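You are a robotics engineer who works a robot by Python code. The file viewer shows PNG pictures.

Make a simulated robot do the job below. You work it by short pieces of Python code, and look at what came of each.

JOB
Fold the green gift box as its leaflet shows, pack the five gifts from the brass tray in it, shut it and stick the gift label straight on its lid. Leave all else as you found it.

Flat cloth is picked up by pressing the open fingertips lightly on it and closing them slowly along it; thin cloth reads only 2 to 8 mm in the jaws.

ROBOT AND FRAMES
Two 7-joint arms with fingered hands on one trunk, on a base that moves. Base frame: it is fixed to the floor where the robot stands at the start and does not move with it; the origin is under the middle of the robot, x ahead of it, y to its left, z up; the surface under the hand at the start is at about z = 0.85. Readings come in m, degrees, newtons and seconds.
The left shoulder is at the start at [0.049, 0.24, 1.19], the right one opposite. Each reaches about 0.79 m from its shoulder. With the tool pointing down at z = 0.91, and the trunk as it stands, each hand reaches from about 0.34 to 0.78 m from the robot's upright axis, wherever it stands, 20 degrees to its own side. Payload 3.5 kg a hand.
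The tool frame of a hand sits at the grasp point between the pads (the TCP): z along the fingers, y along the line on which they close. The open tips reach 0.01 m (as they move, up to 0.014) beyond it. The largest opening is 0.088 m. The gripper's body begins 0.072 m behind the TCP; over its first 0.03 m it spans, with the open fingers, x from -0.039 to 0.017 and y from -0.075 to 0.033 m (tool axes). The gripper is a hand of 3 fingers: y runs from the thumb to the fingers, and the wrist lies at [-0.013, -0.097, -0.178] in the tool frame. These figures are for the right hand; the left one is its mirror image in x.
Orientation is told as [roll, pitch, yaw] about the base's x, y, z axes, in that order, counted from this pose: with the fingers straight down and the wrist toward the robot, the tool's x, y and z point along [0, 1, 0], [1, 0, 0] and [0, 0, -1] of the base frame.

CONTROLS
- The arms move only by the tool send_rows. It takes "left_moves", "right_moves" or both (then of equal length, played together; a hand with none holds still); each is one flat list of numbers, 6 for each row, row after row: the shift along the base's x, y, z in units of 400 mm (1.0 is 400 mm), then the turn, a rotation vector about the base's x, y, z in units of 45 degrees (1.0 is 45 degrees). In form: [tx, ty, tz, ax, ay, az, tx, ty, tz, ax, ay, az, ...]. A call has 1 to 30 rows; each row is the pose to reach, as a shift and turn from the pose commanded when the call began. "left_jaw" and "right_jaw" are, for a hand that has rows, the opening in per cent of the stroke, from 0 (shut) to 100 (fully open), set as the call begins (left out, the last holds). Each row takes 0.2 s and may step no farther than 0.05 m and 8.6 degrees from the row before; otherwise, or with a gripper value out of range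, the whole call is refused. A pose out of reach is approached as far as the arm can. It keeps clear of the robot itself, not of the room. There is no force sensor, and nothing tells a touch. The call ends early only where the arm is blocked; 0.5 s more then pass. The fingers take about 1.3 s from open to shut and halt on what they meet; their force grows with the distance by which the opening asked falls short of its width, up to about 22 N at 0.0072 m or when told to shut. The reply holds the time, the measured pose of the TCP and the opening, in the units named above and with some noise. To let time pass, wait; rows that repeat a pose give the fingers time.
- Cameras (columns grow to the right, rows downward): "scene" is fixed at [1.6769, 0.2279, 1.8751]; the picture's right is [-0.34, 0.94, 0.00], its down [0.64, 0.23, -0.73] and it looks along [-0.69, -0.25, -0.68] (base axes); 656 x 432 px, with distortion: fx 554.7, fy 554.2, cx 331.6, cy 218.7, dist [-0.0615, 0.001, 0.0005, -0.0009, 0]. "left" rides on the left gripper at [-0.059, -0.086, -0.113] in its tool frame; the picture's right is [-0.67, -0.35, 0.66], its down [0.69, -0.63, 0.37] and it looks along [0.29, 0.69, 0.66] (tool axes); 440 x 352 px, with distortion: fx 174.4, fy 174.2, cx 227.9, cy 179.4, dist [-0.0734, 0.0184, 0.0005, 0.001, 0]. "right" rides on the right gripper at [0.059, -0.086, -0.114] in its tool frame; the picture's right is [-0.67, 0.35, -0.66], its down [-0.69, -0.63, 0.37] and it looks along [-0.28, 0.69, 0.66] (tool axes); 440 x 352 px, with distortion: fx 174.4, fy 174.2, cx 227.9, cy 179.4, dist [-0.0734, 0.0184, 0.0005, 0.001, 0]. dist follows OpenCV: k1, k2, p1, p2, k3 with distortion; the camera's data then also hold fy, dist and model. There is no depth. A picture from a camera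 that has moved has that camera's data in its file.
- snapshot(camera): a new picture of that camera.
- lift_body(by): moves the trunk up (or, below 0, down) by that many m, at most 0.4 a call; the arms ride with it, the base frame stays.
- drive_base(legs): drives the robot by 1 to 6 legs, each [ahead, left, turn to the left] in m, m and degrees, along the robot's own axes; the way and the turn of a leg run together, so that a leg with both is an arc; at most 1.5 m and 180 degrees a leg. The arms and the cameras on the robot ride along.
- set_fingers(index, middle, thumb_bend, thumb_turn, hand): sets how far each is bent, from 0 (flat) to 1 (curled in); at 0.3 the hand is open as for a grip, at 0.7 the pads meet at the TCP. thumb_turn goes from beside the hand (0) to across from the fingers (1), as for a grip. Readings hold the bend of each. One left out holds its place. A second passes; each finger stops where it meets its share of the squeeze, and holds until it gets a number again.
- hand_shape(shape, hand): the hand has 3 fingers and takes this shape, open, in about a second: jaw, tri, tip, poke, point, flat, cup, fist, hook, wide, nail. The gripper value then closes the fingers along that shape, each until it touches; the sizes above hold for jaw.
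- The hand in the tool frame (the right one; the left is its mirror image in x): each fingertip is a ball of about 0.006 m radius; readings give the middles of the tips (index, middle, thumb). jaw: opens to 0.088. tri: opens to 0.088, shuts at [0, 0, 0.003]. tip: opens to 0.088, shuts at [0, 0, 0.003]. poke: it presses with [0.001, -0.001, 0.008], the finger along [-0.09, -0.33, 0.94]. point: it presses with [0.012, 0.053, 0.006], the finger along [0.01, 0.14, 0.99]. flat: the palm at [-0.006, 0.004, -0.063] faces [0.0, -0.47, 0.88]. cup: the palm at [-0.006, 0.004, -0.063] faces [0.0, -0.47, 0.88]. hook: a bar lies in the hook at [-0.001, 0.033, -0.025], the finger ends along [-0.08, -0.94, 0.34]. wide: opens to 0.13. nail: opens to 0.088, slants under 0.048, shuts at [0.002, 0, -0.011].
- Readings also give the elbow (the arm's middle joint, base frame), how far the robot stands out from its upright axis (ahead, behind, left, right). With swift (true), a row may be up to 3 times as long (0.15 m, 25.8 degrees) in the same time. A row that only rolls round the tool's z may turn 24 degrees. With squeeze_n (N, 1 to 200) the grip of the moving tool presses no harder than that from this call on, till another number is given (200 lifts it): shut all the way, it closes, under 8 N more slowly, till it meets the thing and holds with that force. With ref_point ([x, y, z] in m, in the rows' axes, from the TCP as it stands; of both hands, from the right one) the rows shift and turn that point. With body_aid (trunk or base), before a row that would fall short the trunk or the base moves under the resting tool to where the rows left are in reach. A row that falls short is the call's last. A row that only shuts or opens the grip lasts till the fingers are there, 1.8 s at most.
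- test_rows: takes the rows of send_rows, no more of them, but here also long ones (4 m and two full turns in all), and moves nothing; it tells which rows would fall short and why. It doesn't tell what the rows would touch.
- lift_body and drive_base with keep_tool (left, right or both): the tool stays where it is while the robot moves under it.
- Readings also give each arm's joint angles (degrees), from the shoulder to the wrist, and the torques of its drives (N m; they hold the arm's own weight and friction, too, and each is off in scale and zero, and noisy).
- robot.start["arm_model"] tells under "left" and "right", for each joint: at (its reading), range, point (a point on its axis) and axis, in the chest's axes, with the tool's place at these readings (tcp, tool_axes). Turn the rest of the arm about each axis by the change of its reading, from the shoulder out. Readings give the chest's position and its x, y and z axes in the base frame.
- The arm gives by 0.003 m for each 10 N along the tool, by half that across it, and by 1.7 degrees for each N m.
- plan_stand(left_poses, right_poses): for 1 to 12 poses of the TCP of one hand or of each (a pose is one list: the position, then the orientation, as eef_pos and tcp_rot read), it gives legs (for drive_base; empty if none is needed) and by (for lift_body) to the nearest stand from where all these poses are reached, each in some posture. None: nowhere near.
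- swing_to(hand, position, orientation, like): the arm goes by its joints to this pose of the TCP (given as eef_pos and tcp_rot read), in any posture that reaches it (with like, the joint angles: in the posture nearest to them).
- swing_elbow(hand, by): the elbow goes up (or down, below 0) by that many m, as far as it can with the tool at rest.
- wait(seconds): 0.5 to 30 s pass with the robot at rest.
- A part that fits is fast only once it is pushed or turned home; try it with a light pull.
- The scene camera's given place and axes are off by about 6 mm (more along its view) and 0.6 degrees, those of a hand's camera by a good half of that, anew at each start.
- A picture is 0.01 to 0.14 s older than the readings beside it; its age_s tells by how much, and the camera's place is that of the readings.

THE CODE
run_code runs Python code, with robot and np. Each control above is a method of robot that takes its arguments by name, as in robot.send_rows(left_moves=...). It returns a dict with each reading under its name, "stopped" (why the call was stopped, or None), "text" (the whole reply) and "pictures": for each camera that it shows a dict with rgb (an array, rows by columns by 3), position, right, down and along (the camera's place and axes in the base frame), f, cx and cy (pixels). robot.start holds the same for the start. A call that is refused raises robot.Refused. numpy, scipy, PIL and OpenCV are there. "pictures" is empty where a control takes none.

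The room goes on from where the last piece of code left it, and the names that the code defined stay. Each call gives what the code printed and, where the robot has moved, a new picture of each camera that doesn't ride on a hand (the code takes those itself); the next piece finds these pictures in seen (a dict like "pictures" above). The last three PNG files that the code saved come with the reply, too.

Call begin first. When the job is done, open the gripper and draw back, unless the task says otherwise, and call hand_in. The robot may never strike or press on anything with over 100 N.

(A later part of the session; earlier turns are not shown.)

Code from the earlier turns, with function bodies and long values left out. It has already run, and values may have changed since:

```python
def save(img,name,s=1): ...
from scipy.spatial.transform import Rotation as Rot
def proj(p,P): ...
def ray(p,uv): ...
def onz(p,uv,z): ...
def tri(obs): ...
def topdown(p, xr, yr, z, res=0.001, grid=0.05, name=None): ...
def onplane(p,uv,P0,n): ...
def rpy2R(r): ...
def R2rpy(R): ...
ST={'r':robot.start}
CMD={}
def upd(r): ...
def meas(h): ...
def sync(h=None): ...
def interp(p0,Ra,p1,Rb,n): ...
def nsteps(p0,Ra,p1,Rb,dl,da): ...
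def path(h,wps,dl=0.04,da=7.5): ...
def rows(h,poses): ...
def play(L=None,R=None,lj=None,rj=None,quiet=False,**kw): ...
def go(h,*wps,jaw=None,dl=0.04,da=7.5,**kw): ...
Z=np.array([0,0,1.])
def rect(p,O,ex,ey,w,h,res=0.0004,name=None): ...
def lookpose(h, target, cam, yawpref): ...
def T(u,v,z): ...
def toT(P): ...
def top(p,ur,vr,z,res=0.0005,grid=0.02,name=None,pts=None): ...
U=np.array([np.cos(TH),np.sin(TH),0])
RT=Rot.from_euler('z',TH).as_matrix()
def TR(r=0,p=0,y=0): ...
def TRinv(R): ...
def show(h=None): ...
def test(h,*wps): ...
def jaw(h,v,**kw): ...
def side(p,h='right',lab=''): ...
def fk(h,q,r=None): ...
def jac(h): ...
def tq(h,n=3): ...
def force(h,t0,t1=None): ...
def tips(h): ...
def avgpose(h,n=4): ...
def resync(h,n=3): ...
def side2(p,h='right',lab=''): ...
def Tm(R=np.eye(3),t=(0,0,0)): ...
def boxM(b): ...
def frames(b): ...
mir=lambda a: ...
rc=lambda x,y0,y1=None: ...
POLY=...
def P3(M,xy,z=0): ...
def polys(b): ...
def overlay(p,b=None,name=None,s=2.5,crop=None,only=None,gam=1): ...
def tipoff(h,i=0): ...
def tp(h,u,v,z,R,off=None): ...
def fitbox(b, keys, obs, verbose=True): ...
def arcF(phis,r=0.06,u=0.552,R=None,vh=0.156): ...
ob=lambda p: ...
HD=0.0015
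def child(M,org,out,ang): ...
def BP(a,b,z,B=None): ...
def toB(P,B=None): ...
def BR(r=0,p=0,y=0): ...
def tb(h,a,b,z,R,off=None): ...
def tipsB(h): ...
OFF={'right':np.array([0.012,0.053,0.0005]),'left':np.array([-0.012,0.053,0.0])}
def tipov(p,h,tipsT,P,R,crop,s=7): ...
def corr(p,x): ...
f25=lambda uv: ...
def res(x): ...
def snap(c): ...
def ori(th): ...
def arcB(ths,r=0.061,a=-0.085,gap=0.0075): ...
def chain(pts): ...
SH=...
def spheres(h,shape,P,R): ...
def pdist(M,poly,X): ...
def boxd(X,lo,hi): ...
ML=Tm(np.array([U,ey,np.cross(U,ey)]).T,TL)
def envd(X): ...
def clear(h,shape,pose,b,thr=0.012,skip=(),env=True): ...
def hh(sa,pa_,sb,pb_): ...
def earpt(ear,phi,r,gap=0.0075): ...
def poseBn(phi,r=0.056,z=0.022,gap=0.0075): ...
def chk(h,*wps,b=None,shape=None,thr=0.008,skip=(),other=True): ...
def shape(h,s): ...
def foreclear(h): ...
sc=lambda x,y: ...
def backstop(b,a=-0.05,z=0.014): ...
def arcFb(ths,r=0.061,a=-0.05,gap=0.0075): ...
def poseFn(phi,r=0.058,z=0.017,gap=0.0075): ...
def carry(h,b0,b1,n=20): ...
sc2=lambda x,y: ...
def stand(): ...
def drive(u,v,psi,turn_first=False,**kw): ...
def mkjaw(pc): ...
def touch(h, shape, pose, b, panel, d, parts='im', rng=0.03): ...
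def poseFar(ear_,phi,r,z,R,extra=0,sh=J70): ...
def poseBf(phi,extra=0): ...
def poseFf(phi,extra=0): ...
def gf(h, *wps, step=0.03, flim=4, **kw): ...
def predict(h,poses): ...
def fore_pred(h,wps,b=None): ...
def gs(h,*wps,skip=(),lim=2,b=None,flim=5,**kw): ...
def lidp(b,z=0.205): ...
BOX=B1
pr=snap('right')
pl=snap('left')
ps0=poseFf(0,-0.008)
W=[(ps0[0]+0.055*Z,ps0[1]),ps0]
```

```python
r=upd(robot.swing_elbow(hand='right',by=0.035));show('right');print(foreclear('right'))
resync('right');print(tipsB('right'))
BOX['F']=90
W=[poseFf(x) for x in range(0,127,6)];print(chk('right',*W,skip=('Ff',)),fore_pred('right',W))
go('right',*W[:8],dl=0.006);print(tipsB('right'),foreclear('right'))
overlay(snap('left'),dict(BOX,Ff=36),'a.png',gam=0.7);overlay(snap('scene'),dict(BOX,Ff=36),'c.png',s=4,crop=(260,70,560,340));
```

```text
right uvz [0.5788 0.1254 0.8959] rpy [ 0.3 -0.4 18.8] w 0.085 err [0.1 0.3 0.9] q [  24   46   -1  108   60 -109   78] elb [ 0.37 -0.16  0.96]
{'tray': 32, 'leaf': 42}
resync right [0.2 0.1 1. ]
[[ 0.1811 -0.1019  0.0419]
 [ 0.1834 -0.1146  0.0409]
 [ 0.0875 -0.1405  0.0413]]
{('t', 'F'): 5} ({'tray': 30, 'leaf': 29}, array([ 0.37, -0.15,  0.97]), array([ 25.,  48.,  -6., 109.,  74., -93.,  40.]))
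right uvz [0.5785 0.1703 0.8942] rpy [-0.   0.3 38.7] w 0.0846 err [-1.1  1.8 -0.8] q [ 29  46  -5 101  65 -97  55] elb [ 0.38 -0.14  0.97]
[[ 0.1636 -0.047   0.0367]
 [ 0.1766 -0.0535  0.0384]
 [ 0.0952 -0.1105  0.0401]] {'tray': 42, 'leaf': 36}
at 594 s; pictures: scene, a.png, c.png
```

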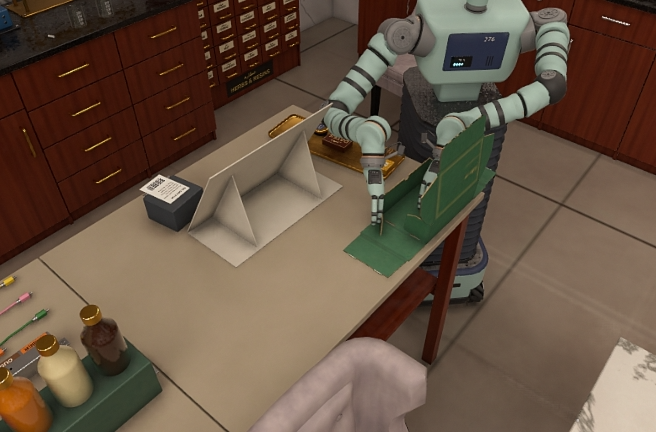

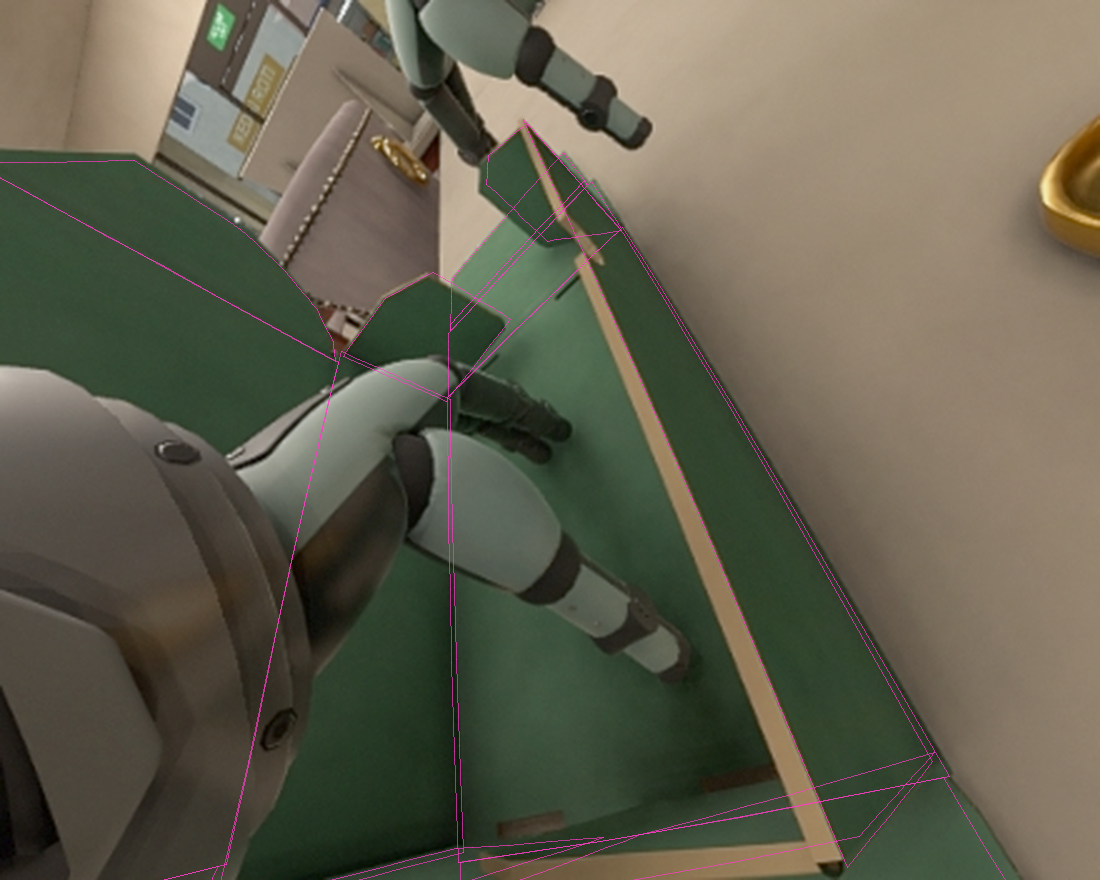

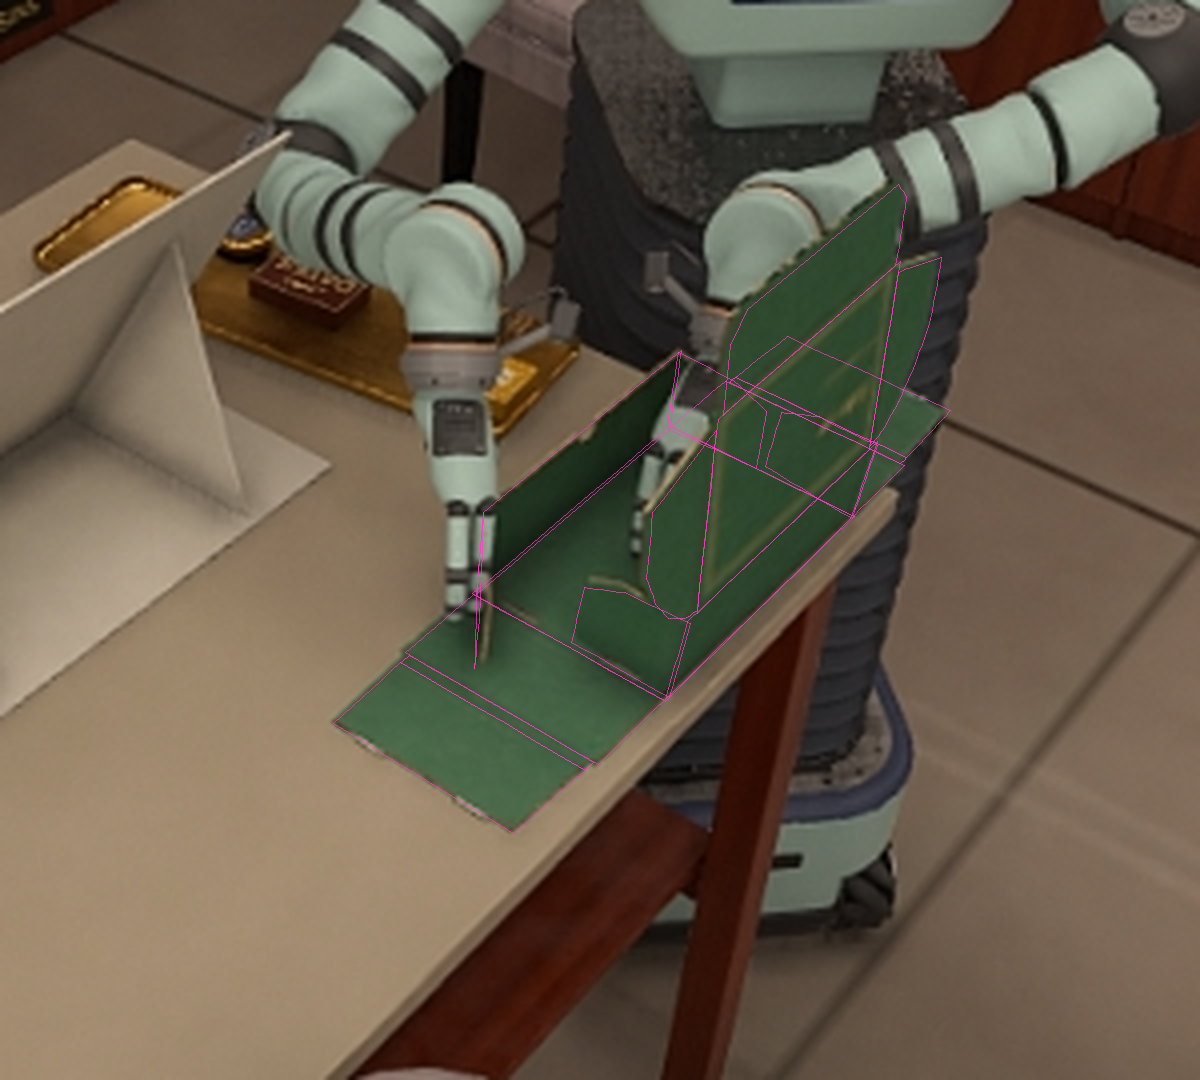

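```python
import inspect
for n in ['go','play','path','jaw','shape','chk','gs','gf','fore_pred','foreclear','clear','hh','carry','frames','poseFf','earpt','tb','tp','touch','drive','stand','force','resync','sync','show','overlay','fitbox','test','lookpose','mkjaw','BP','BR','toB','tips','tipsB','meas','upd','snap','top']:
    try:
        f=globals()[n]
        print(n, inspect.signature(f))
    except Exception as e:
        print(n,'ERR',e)
print(BOX)
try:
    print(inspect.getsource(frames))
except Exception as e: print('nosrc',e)
print(POLY)
p=snap('scene'); overlay(p,BOX,'o.png',s=4,crop=(260,70,560,340))
save(snap('right'),'r.png'); save(snap('left'),'l.png')
```

```text
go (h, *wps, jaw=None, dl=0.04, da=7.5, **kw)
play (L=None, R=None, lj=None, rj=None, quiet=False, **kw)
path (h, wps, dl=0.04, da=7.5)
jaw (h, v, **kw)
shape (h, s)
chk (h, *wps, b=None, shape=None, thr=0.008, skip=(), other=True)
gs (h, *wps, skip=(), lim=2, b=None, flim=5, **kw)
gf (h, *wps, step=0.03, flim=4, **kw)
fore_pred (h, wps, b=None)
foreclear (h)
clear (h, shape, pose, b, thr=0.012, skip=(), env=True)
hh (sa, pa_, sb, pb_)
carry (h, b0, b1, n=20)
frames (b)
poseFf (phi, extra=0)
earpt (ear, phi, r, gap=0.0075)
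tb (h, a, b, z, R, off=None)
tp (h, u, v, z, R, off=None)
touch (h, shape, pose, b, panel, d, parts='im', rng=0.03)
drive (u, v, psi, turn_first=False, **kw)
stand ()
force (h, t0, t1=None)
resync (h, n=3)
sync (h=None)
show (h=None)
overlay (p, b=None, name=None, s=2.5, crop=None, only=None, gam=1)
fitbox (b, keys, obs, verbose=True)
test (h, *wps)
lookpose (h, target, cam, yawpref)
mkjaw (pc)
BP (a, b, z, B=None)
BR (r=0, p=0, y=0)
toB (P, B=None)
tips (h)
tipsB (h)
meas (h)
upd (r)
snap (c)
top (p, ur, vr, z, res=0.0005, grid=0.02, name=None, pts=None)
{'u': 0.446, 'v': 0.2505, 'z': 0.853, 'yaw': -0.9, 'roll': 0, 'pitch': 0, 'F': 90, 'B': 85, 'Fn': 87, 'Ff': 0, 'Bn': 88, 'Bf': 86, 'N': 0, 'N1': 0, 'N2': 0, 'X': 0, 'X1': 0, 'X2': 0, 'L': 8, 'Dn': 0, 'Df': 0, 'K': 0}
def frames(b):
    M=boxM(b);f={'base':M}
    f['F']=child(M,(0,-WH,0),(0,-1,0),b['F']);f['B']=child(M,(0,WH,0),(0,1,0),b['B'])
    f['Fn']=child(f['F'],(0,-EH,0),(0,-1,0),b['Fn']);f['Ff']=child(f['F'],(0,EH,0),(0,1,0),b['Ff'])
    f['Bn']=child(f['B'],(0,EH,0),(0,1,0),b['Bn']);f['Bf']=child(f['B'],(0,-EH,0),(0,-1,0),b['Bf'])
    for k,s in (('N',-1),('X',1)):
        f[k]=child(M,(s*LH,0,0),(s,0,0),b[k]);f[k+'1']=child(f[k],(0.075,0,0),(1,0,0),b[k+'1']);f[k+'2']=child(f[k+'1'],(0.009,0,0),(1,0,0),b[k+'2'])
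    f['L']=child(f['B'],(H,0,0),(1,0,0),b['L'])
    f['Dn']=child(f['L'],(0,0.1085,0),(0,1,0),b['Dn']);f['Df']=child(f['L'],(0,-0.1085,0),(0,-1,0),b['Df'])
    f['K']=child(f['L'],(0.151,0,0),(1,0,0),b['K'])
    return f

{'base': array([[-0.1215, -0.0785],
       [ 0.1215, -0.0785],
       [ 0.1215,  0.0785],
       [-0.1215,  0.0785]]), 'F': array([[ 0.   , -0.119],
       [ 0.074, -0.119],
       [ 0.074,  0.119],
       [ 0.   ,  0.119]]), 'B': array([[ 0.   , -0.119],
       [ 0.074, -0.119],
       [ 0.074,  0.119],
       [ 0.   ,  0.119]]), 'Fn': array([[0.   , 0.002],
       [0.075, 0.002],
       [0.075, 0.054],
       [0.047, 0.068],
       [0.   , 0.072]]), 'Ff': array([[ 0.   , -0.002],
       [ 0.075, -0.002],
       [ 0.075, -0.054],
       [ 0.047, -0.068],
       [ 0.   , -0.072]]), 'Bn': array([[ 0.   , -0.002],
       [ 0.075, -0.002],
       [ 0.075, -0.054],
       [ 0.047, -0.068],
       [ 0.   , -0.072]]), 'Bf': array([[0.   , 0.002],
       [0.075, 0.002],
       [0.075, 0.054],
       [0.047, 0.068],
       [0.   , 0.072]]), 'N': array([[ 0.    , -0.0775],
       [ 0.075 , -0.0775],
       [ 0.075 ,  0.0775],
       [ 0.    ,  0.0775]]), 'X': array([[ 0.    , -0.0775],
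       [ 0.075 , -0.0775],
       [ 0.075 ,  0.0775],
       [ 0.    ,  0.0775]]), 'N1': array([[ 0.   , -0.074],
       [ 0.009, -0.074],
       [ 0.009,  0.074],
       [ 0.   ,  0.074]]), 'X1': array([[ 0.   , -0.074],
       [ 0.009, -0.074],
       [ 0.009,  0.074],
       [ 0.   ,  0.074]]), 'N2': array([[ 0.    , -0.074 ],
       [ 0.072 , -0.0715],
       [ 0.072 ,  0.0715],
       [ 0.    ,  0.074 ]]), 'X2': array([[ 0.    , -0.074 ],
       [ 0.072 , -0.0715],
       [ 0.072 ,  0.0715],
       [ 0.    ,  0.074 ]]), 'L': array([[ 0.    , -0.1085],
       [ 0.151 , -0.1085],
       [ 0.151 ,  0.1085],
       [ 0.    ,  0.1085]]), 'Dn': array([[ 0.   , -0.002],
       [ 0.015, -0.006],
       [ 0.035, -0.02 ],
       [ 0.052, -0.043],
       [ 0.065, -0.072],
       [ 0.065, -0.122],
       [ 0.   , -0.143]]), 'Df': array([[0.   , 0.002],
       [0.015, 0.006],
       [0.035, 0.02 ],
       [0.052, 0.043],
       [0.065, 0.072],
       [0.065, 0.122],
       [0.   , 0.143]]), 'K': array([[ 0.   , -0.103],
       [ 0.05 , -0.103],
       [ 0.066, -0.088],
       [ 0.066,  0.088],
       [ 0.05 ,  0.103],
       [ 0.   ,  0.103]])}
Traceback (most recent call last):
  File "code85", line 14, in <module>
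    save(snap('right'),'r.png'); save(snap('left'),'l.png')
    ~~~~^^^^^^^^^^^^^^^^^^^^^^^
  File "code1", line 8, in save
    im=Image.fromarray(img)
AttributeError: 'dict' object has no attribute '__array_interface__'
at 594 s; pictures: o.png
```

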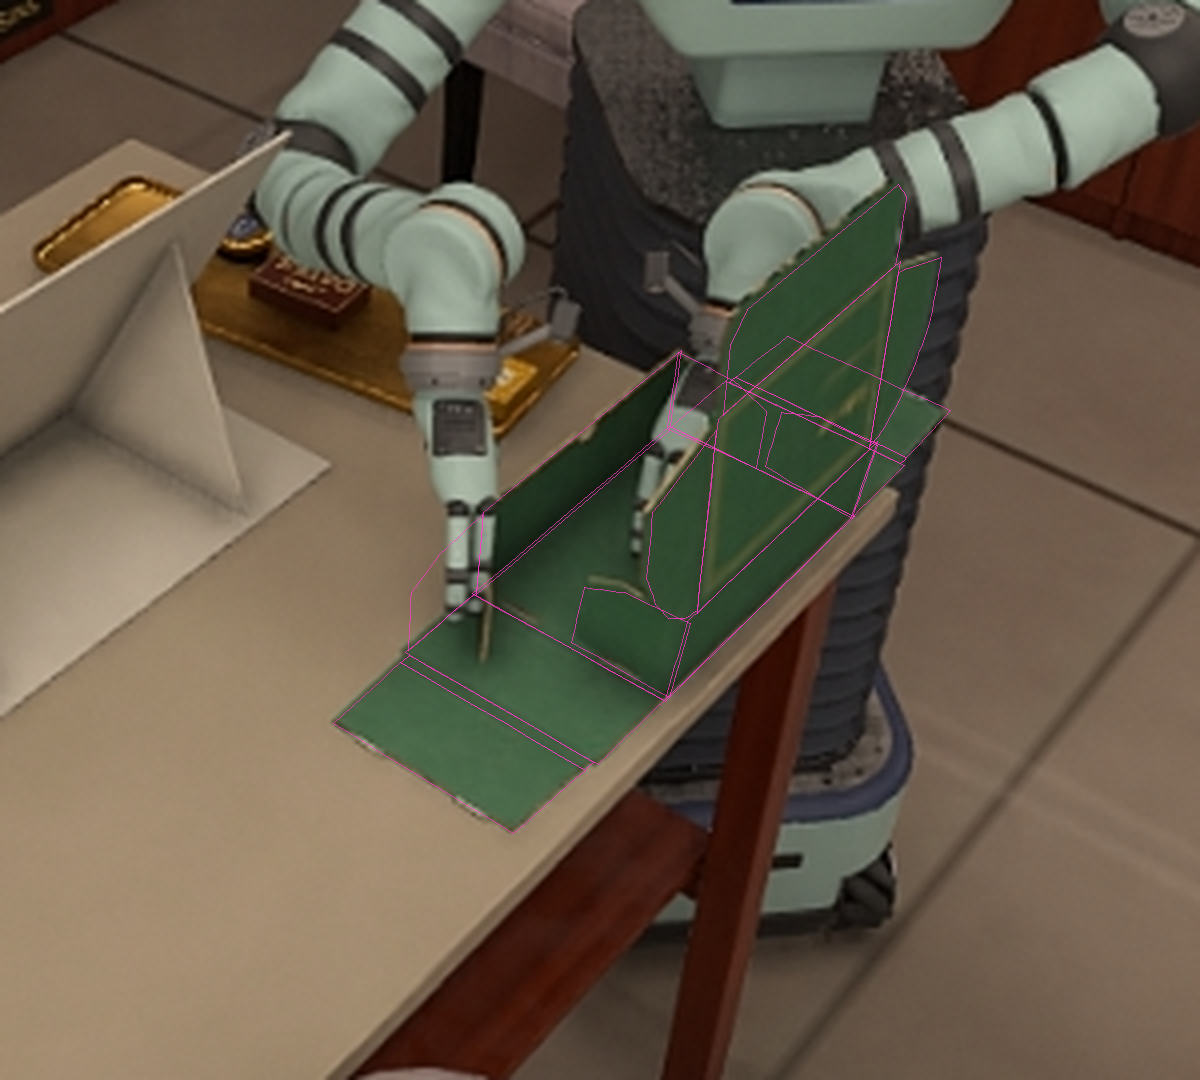

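```python
go('right',*W[8:],dl=0.006)
p=snap('scene'); b=dict(BOX,Ff=126); overlay(p,b,'o.png',s=4,crop=(260,70,560,340))
save(snap('right')['rgb'],'r.png',2); print(foreclear('right'))
```

```text
right uvz [0.5192 0.1839 0.8947] rpy [-0.1  0.3 59.1] w 0.0841 err [-0.4  1.5 -0.3] q [ 25  48  -6 109  74 -93  41] elb [ 0.38 -0.16  0.98]
{'tray': 42, 'leaf': 47}
at 597 s; pictures: scene, o.png, r.png
```

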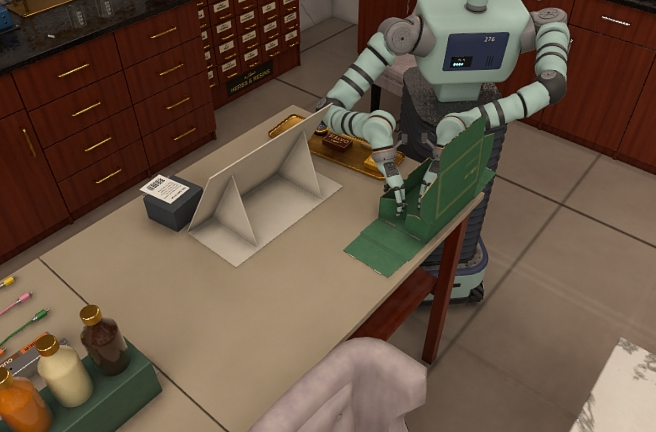

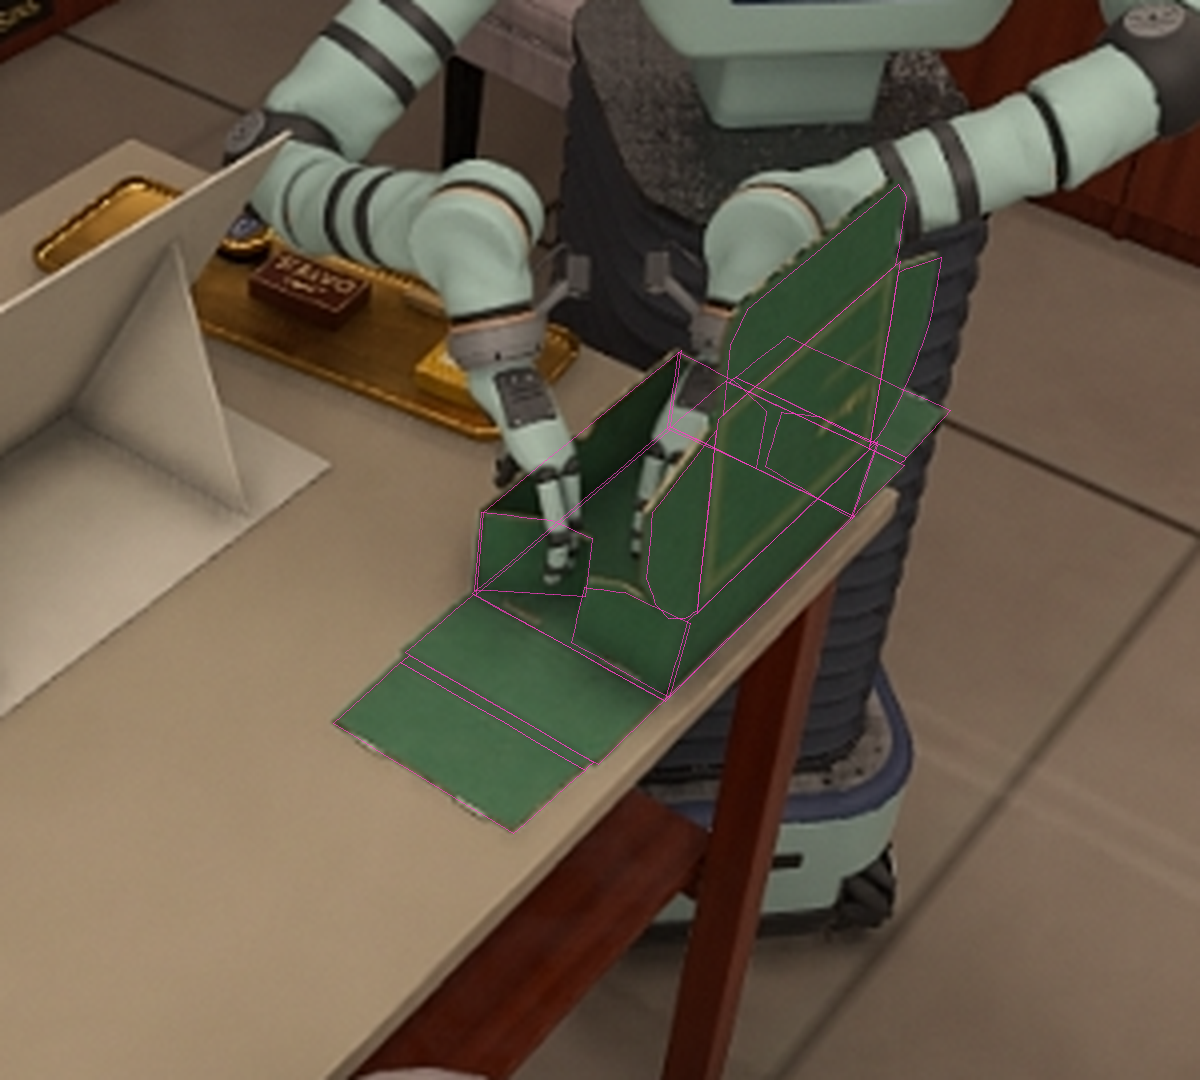

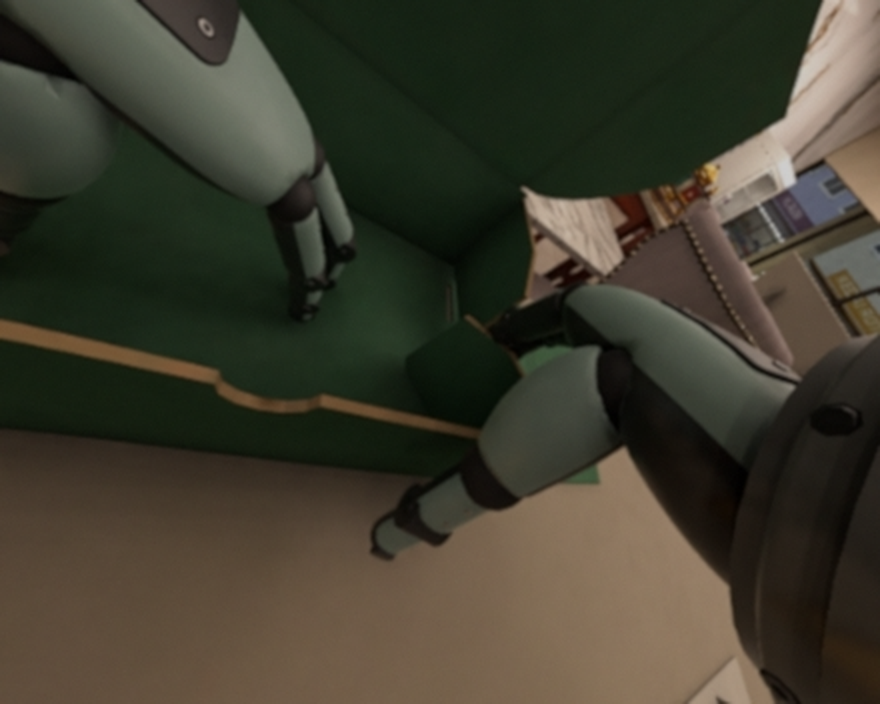

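```python
go('right',*[poseFf(x) for x in range(120,64,-6)],dl=0.012)
p=snap('scene'); b=dict(BOX,Ff=88); overlay(p,b,'o.png',s=4,crop=(260,70,560,340))
overlay(snap('right'),b,'r.png',gam=0.7);overlay(snap('left'),b,'l.png',gam=0.7); print(foreclear('right'))
```

```text
right uvz [0.5691 0.1813 0.8955] rpy [ 0.   0.4 50.2] w 0.0852 err [-1.3  1.7  0.5] q [ 29  47  -5 100  71 -93  43] elb [ 0.38 -0.14  0.98]
{'tray': 45, 'leaf': 32}
at 600 s; pictures: scene, o.png, r.png, l.png
```

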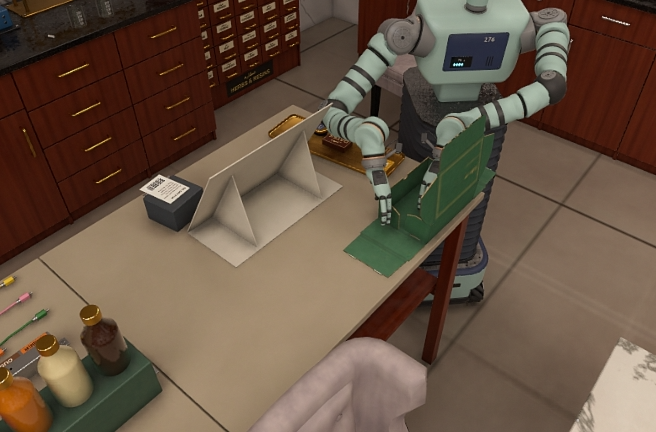

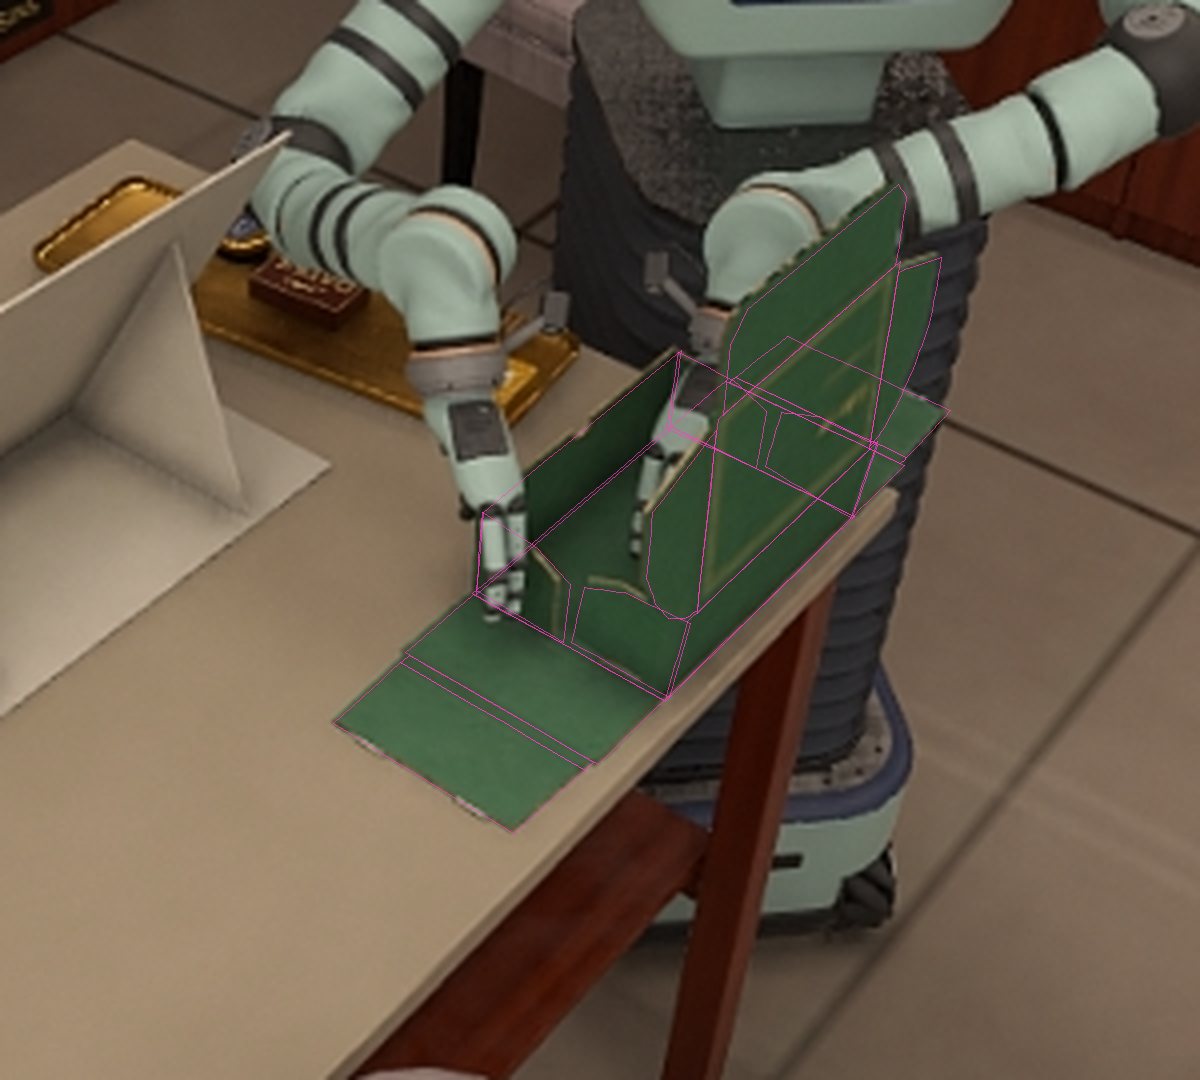

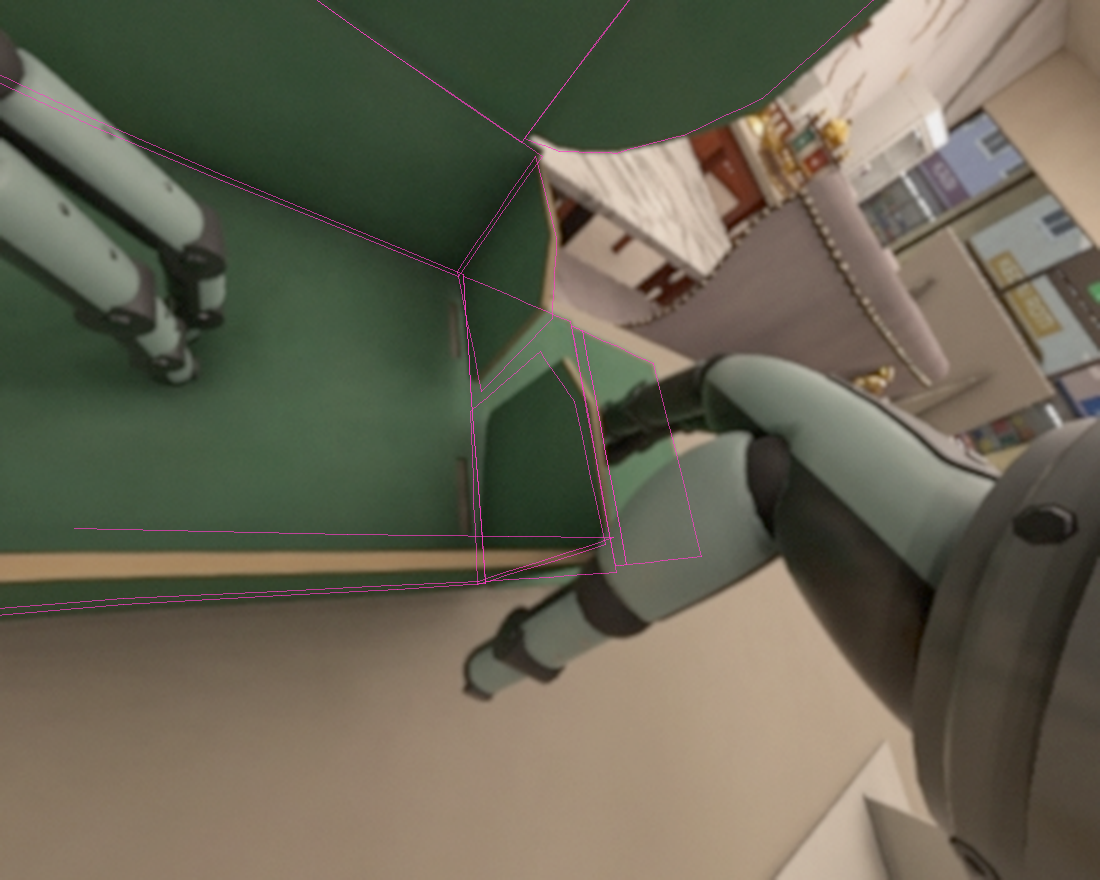

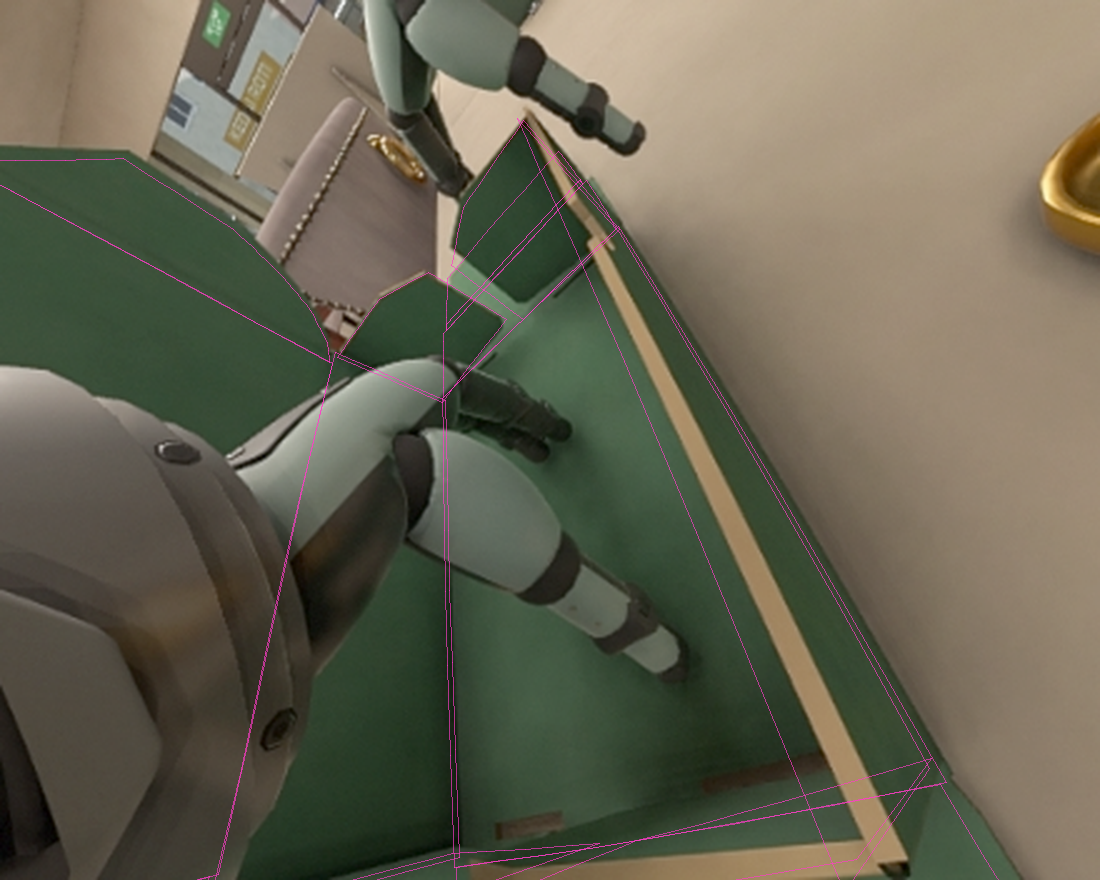

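```python
BOX.update(Ff=85,F=85)
print(HD,SH['jaw'],SH['shut'],OFF)
def tipoff(h,pc=100): return np.array([-0.002*(1 if h=='right' else -1),0.006+0.0435*pc/100,0.0025])
def rollpose(h,side,N,th,r2,pitch,yaw=0,b0=0,pc=100,gap=0,B=None):
    b=dict(B or BOX);b.update({side:N,side+'1':th/2,side+'2':th/2})
    M=frames(b)[side+'2'];c=(M@np.array([r2,b0,-0.009-gap,1]))[:3]
    R=BR(0,pitch,yaw+(0 if side=='N' else 180))
    return (c-R@tipoff(h,pc),R),b
seq=[(0,0,0.05,-85),(10,16,0.05,-83),(25,30,0.05,-78),(45,36,0.05,-70),(70,36,0.05,-60),(90,36,0.05,-50),(90,60,0.05,-40),(90,90,0.05,-28),(90,115,0.05,-15),(90,135,0.05,-5),(90,155,0.05,0)]
for N,th,r2,pt in seq:
    ps,b=rollpose('left','N',N,th,r2,pt)
    print(N,th,toB(ps[0]).round(3),toB(ps[0]+ps[1]@tipoff('left')).round(3),clear('left','jaw',ps,b), [hh('jaw',ps,'jaw',(BP(a0,-0.01,0.002),BR(0,0,y)))[0] for a0,y in ((0.04,60),(0.06,60),(0.06,75),(0.07,90))])
for a0,y in ((0.04,60),(0.06,60),(0.06,75),(0.07,90)):
    print(a0,y,clear('right','jaw',(BP(a0,-0.01,0.002),BR(0,0,y)),BOX,skip=('base',)))
```

```text
0.0015 {'i': [(6, 25, -66, 7), (6, 39, -33, 7), (5, 46, -12, 6), (5, 49, 2, 6)], 'm': [(-11, 25, -66, 7), (-10, 49, -36, 7), (-9, 51, -12, 6), (-9, 50, 3, 6)], 't': [(2, -28, -75, 14), (1, -37, -43, 11), (0, -46, -18, 7), (0, -50, 1, 6)]} {'i': [(6, 25, -66, 7), (6, 15, -31, 7), (5, 7, -11, 6), (5, 0, 3, 6)], 'm': [(-11, 25, -66, 7), (-10, 27, -28, 7), (-10, 13, -9, 6), (-10, 2, 2, 6)], 't': [(2, -24, -75, 14), (1, -22, -42, 11), (0, -10, -16, 7), (-1, -2, 1, 6)]} {'right': array([0.012 , 0.053 , 0.0005]), 'left': array([-0.012,  0.053,  0.   ])}
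0 0 [-0.262 -0.002 -0.058] [-0.255  0.    -0.009] [('i', 'N2', 0), ('m', 'N2', -3)] [np.float64(0.216), np.float64(0.232), np.float64(0.251), np.float64(0.282)]
10 16 [-0.261 -0.002 -0.019] [-0.252 -0.     0.029] [('i', 'N2', 1), ('m', 'N2', -1)] [np.float64(0.194), np.float64(0.211), np.float64(0.233), np.float64(0.266)]
25 30 [-0.244 -0.002  0.025] [-0.231 -0.     0.073] [('i', 'N2', 1), ('m', 'N2', -1)] [np.float64(0.159), np.float64(0.177), np.float64(0.2), np.float64(0.236)]
45 36 [-0.213 -0.002  0.062] [-0.194  0.     0.108] [('i', 'N2', 1), ('m', 'N2', -1)] [np.float64(0.117), np.float64(0.136), np.float64(0.161), np.float64(0.198)]
70 36 [-0.168 -0.002  0.086] [-0.141  0.     0.128] [('i', 'N2', 1), ('m', 'N2', -1)] [np.float64(0.069), np.float64(0.086), np.float64(0.114), np.float64(0.151)]
90 36 [-0.129 -0.002  0.091] [-0.095  0.     0.127] [('i', 'N2', 1), ('m', 'N2', -1)] [np.float64(0.037), np.float64(0.05), np.float64(0.079), np.float64(0.114)]
90 60 [-0.117 -0.002  0.083] [-0.077 -0.     0.113] [('i', 'N2', 0), ('m', 'N2', 0)] [np.float64(0.028), np.float64(0.039), np.float64(0.066), np.float64(0.1)]
90 90 [-0.11  -0.002  0.066] [-0.065 -0.     0.087] [('i', 'N2', 0), ('m', 'N2', 0)] [np.float64(0.029), np.float64(0.038), np.float64(0.063), np.float64(0.095)]
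90 115 [-0.114 -0.002  0.054] [-0.065  0.     0.064] [('i', 'N2', 0), ('m', 'N2', 0)] [np.float64(0.033), np.float64(0.045), np.float64(0.07), np.float64(0.102)]
90 135 [-0.122 -0.002  0.045] [-0.073  0.     0.047] [('i', 'N2', 0), ('m', 'N2', 0)] [np.float64(0.038), np.float64(0.051), np.float64(0.076), np.float64(0.109)]
90 155 [-0.134 -0.002  0.036] [-0.085  0.     0.033] [('i', 'N1', 5), ('i', 'N2', 0), ('m', 'N1', 11), ('m', 'N2', 0)] [np.float64(0.045), np.float64(0.059), np.float64(0.086), np.float64(0.119)]
0.04 60 [('i', 'table', -3), ('m', 'table', -4), ('t', 'table', -2)]
0.06 60 [('i', 'table', -3), ('m', 'table', -4), ('t', 'table', -2)]
0.06 75 [('i', 'table', -3), ('m', 'table', -4), ('t', 'table', -2)]
0.07 90 [('i', 'table', -3), ('m', 'table', -4), ('t', 'F', 11), ('t', 'table', -2)]
at 600 s; pictures: none, as the robot has not moved
```

```python
Nleaf=ML[:3,2].copy()
pr,Rr=CMD['right'];pl,Rl=CMD['left']
w1=[(pr+[0,0,0.075],Rr)]
print(chk('right',*w1),fore_pred('right',w1))
w2=[(BP(-0.035,-0.03,0.03),BR(0,0,12)),(BP(-0.04,-0.035,0.11),BR(0,-5,5)),(BP(-0.14,-0.05,0.12),BR(0,-20,0)),(BP(-0.25,-0.04,0.12),BR(0,-45,0))]
for k in range(1,5):print(chk('left',*w2[:k]),fore_pred('left',w2[:k]))
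w3=w2+[(BP(-0.34,-0.02,0.06),BR(0,-70,0)),(BP(-0.335,0,-0.07),BR(0,-85,0)),(BP(-0.262,0,-0.07),BR(0,-85,0))]
for k in range(5,8):print(chk('left',*w3[:k]),fore_pred('left',w3[:k]))
test('left',*w3)
print([ (j['range']) for j in robot.start['arm_model']['left']['joints']] if 'joints' in robot.start['arm_model']['left'] else robot.start['arm_model']['left'])
print({k:v for k,v in ST['r'].items() if k not in('pictures','text')})
```

```text
{} ({'leaf': 4}, array([ 0.41, -0.14,  1.02]), array([  35.,   53.,   -4.,  103.,   81., -103.,   50.]))
{('m', 'base'): 7} ({'Dn': 23}, array([0.09, 0.38, 1.15]), array([ 98.,   4., -90.,  74.,  72., -65.,  89.]))
{('m', 'base'): 7} ({'Dn': 23}, array([0.08, 0.41, 1.19]), array([104.,  11., -85.,  85.,  73., -66.,  86.]))
{('m', 'base'): 7} ({'Dn': 23}, array([0.03, 0.47, 1.18]), array([ 97.,  25., -87., 121.,  47., -79., 113.]))
{('m', 'base'): 7} ({'Dn': 23}, array([-0.04,  0.51,  1.08]), array([  77.,   34., -102.,  146.,    3., -103.,  128.]))
{('m', 'base'): 7} ({'Dn': 23}, array([-0.12,  0.51,  1.01]), array([  61.,   38., -128.,  132.,  -51., -113.,  148.]))
{('m', 'base'): 7} ({'Dn': 23}, array([-0.15,  0.44,  0.92]), array([  41.,   29., -120.,   86.,  -65., -122.,  180.]))
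{('m', 'base'): 7} ({'Dn': 23}, array([-0.11,  0.42,  0.92]), array([  46.,   21., -116.,   78.,  -61., -116.,  180.]))
left hand would fall short: row 6, 9, 10, 11 (row 6: joint 4 at its end (1 is at the shoulder); short by 0.007 m and 2.0 degrees; the last pose is in reach with the trunk moved by -0.1 m; with body_aid the robot looks for a place from which the rows are in reach)
{'at': [30.27, -10.34, 7.19, 126.4, 43.28, -143.44, 50.05], 'range': [[-66.0, 170.0], [-23.0, 147.0], [-147.0, 147.0], [2.0, 144.0], [-164.0, 164.0], [-164.0, 164.0], [-172.0, 172.0]], 'point': [[0.0367, 0.1739, 0.0008], [0.0467, 0.2405, 0.0034], [0.0873, 0.221, -0.0749], [0.2076, 0.1747, -0.2442], [0.274, 0.1789, -0.175], [0.3606, 0.1997, -0.0023], [0.3978, 0.1996, -0.0427]], 'axis': [[0.0007, -0.9556, -0.2948], [0.8623, -0.1487, 0.484], [-0.4493, 0.2159, 0.8669], [-0.1237, -0.976, 0.179], [-0.4455, -0.1066, -0.8889], [-0.8272, -0.556, -0.0814], [-0.6774, 0.0005, 0.7356]], 'slides': [False, False, False, False, False, False, False], 'tcp': [0.4745, 0.1869, -0.1697], 'tool_axes': [[0.0, 1.0, -0.0006], [0.9952, 0.0001, 0.0983], [0.0983, -0.0006, -0.9952]]}
{'stopped': None, 't': 599.9, 'left_eef_pos': [0.4665, 0.0775, 0.8596], 'left_tcp_rot': [0.0, -0.9, -8.3], 'left_width': 0.0823, 'left_shape': 'jaw', 'left_bend': [0.32, 0.3, 0.08, 0.98], 'left_fingertips': [[-0.0053, 0.0494, 0.0022], [0.0096, 0.0497, 0.0011], [0.0003, -0.0516, 0.0011]], 'left_joint angles': [94.8, 3.3, -91.7, 71.8, 67.5, -62.6, 89.6], 'left_joint torques': [9.4, 2.36, 1.9, 0.26, 0.77, 0.14, -0.09], 'left_elbow': [0.2148, 0.33, 1.1313], 'right_eef_pos': [0.5969, -0.0222, 0.8955], 'right_tcp_rot': [0.0, 0.4, 30.4], 'right_width': 0.0852, 'right_shape': 'jaw', 'right_bend': [0.31, 0.31, 0.33, 0.97], 'right_fingertips': [[0.0055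, 0.0496, 0.0015], [-0.0084, 0.0487, 0.0025], [-0.0004, -0.0503, 0.0014]], 'right_joint angles': [29.0, 47.4, -5.2, 100.3, 70.6, -92.7, 42.6], 'right_joint torques': [8.67, 8.05, 3.93, 3.65, 0.02, 0.23, 0.09], 'right_elbow': [0.3139, -0.2607, 0.9782], "right joints allow a turn about the tool's z of": [100.0, -130.0], 'trunk travel left (down, up)': [-0.238, 0.217], 'robot x, y, heading': [-0.0455, 0.0602, 25.4], 'stands out': [0.61, 0.241, 0.311, 0.522], 'chest position': [-0.0357, 0.0649, 1.1611], 'chest axes': [[0.8964, 0.4248, -0.1268], [-0.4281, 0.9037, 0.001], [0.115, 0.0534, 0.9919]]}
at 600 s; pictures: scene
```

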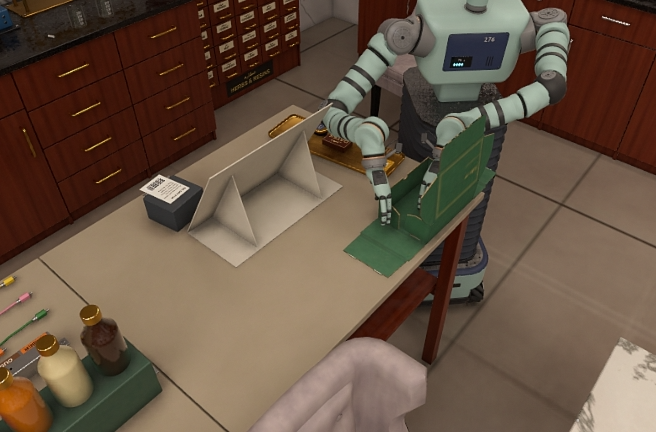

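```python
RNG={h:np.array(robot.start['arm_model'][h]['range']) for h in ('left','right')}
def standM(u,v,psi,dz=0): return Tm(RT@Rot.from_euler('z',psi,degrees=True).as_matrix(),T(u,v,dz))
def evalstand(h,poses,st,bs=None):
    D=standM(*stand())@np.linalg.inv(standM(*st));Di=np.linalg.inv(D)
    p0,R0=meas(h);P=[(D[:3,:3]@p+D[:3,3],D[:3,:3]@R) for p,R in poses]
    pre=interp(p0,R0,*P[0],12);out=predict(h,pre+P)[12:]
    Q=np.array([q for e,q in out]);E=np.array([Di[:3,:3]@e+Di[:3,3] for e,q in out])
    m=np.minimum(Q-RNG[h][:,0],RNG[h][:,1]-Q).min(0)
    w={}
    for i,((p,R),e) in enumerate(zip(poses,E)):
        f=frames(bs[i] if bs else BOX)
        X=np.linspace(e,p+R@np.array([-0.013*(1 if h=='right' else -1),-0.097,-0.178]),15);Dd=envd(X);Dd.update({n:pdist(f[n],POLY[n],X) for n in POLY})
        for k,d in Dd.items():
            mm=round((d.min()-0.05)*1000)
            if mm<50:w[k]=min(mm,w.get(k,99))
    return m.round(),w,toT(E[0]).round(2),toT(E[-1]).round(2)
def dense(wps,dl=0.03,da=10):
    o=[wps[0]]
    for a,b in zip(wps[:-1],wps[1:]): o+=interp(*a,*b,nsteps(*a,*b,dl,da))
    return o
for yw in (0,-15):
  sw=[rollpose('left','N',N_,th,r2,pt,yaw=yw*min(1,-pt/60))[0] for N_,th,r2,pt in seq]
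  LP=dense([w2[1],w2[2],w2[3],(BP(-0.33,0,0.06),BR(0,-70,yw)),(BP(-0.335,0,-0.07),BR(0,-85,yw))]+sw)
  for st in [(-0.15,0.05,45,0),(-0.2,0.08,45,0),(-0.2,0.08,30,0),(-0.2,0.12,30,0),(-0.2,0.15,20,0),(-0.2,0.08,45,-0.05),(-0.2,0.12,30,-0.05),(-0.17,0.1,55,0)]:
    print(yw,st,*evalstand('left',LP,st))
    if yw==0:print('    R',*evalstand('right',dense([(BP(0.06,0,0.11),BR(0,0,65)),(BP(0.06,0,0.0),BR(0,0,65))]),st))
```

```text
0 (-0.15, 0.05, 45, 0) [48. 17. 26. 14. 82. 54. -7.] {'Dn': 40} [0.03 0.33 1.17] [0.01 0.36 1.26]
    R [105.  63. 138.  59.  81.  67. 144.] {'tray': 40} [ 0.33 -0.07  1.02] [ 0.3  -0.07  0.98]
0 (-0.2, 0.08, 45, 0) [50. -3. 26. 11. 60. 55. -9.] {'Dn': 40} [-0.03  0.19  1.14] [-0.02  0.35  1.21]
    R [107.  65. 142.  66.  79.  70. 156.] {} [ 0.29 -0.04  1.04] [ 0.26 -0.04  0.99]
0 (-0.2, 0.08, 30, 0) [ 49.  27.  21.  14.  84.  34. -10.] {'Dn': 40} [0.04 0.36 1.17] [0.03 0.37 1.26]
    R [101.  48. 130.  38.  86.  77. 162.] {} [ 0.25 -0.02  1.07] [ 0.24 -0.01  1.04]
0 (-0.2, 0.12, 30, 0) [ 45.  21.  18.  17.  82.  24. -14.] {'Dn': 40} [0.05 0.37 1.17] [0.03 0.37 1.27]
    R [106.  52. 132.  49.  82.  73. 164.] {} [ 0.26 -0.01  1.06] [ 0.24 -0.01  1.02]
0 (-0.2, 0.15, 20, 0) [ 44.  29.  15.  14.  86.   1. -25.] {'Dn': 40} [0.09 0.42 1.18] [0.07 0.38 1.29]
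    R [ 96.  42. 129.  28.  83.  77. 150.] {} [0.23 0.01 1.09] [0.22 0.03 1.06]
0 (-0.2, 0.08, 45, -0.05) [47.  5. 33. 18. 58. 58.  1.] {'Dn': 40} [-0.02  0.22  1.12] [-0.03  0.36  1.19]
    R [110.  68. 142.  69.  74.  63. 151.] {'tray': 24} [ 0.3  -0.03  1.01] [ 0.27 -0.04  0.96]
0 (-0.2, 0.12, 30, -0.05) [ 35.  23.  14.  11.  66.  17. -12.] {'Dn': 40} [0.04 0.37 1.15] [0.02 0.35 1.26]
    R [101.  55. 133.  54.  79.  66. 161.] {} [ 0.26 -0.01  1.03] [ 0.24 -0.01  0.98]
0 (-0.17, 0.1, 55, 0) [ -95. -128.   81.  -95.  -32.   65.  136.] {'Dn': 40} [-0.03  0.32  1.12] [-0.07  0.25  1.05]
    R [ 84.  72. 137.  49.  72.  69. 147.] {'tray': 36} [ 0.32 -0.06  1.03] [ 0.29 -0.06  0.97]
-15 (-0.15, 0.05, 45, 0) [ 34.  14.   6.  14.  82.  61. -20.] {'Dn': 39} [0.03 0.33 1.17] [0.02 0.27 1.28]
-15 (-0.2, 0.08, 45, 0) [ 32.  -5. -15.  11.  80.  64. -23.] {'Dn': 39} [-0.03  0.19  1.14] [-0.02  0.23  1.23]
-15 (-0.2, 0.08, 30, 0) [ 36.  19.  -1.  13.  84.  44. -18.] {'Dn': 39} [0.04 0.36 1.17] [0.02 0.28 1.29]
-15 (-0.2, 0.12, 30, 0) [ 32.  11.  -4.  16.  84.  34. -20.] {'Dn': 39} [0.05 0.37 1.17] [0.02 0.28 1.28]
-15 (-0.2, 0.15, 20, 0) [ 32.  18.  -3.  13.  86.  12. -28.] {'Dn': 39} [0.09 0.42 1.18] [0.05 0.3  1.3 ]
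-15 (-0.2, 0.08, 45, -0.05) [ 24.  -4. -15.  18.  81.  71. -11.] {'Dn': 39} [-0.02  0.22  1.12] [-0.03  0.21  1.21]
-15 (-0.2, 0.12, 30, -0.05) [ 24.  12.  -5.   9.  79.  31. -15.] {'Dn': 39} [0.04 0.37 1.15] [-0.    0.26  1.26]
-15 (-0.17, 0.1, 55, 0) [-100. -138.   63.  -94.  -72.   56.  136.] {'Dn': 39} [-0.03  0.32  1.12] [-0.07  0.32  1.07]
at 600 s; pictures: none, as the robot has not moved
```

```python
gs('left',*w2[:2],skip=('base',))
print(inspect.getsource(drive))
drive(-0.16,0.06,45,keep_tool='both')
print(foreclear('left'),foreclear('right'))
pr,Rr=CMD['right']
w1=[(pr+[0,0,0.075],Rr),(BP(0.06,0,0.115),BR(0,0,65))]
print(chk('right',*w1),fore_pred('right',w1))
w3=[w2[2],w2[3],(BP(-0.33,0,0.06),BR(0,-70,0))]
print(chk('left',*w3),fore_pred('left',w3))
```

```text
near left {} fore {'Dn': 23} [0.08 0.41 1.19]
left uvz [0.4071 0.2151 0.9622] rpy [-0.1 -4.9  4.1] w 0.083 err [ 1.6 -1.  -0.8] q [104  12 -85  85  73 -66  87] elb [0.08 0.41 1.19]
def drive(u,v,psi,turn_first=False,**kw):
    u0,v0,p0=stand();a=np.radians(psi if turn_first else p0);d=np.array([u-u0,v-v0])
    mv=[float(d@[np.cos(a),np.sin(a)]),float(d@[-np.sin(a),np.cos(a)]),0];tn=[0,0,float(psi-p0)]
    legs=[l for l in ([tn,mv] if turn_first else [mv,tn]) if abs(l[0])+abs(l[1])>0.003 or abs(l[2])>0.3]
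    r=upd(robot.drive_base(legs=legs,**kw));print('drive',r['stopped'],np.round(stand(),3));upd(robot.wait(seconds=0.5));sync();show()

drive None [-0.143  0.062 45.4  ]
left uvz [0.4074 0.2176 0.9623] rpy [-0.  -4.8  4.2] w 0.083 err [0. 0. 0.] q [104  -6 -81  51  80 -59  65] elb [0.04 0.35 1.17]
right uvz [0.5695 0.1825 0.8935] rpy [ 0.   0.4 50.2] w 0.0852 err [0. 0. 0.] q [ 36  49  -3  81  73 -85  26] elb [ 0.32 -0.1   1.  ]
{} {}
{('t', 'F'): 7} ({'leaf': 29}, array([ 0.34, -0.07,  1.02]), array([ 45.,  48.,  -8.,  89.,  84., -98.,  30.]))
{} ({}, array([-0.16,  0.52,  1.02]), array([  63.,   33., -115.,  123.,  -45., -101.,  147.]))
at 604 s; pictures: scene
```

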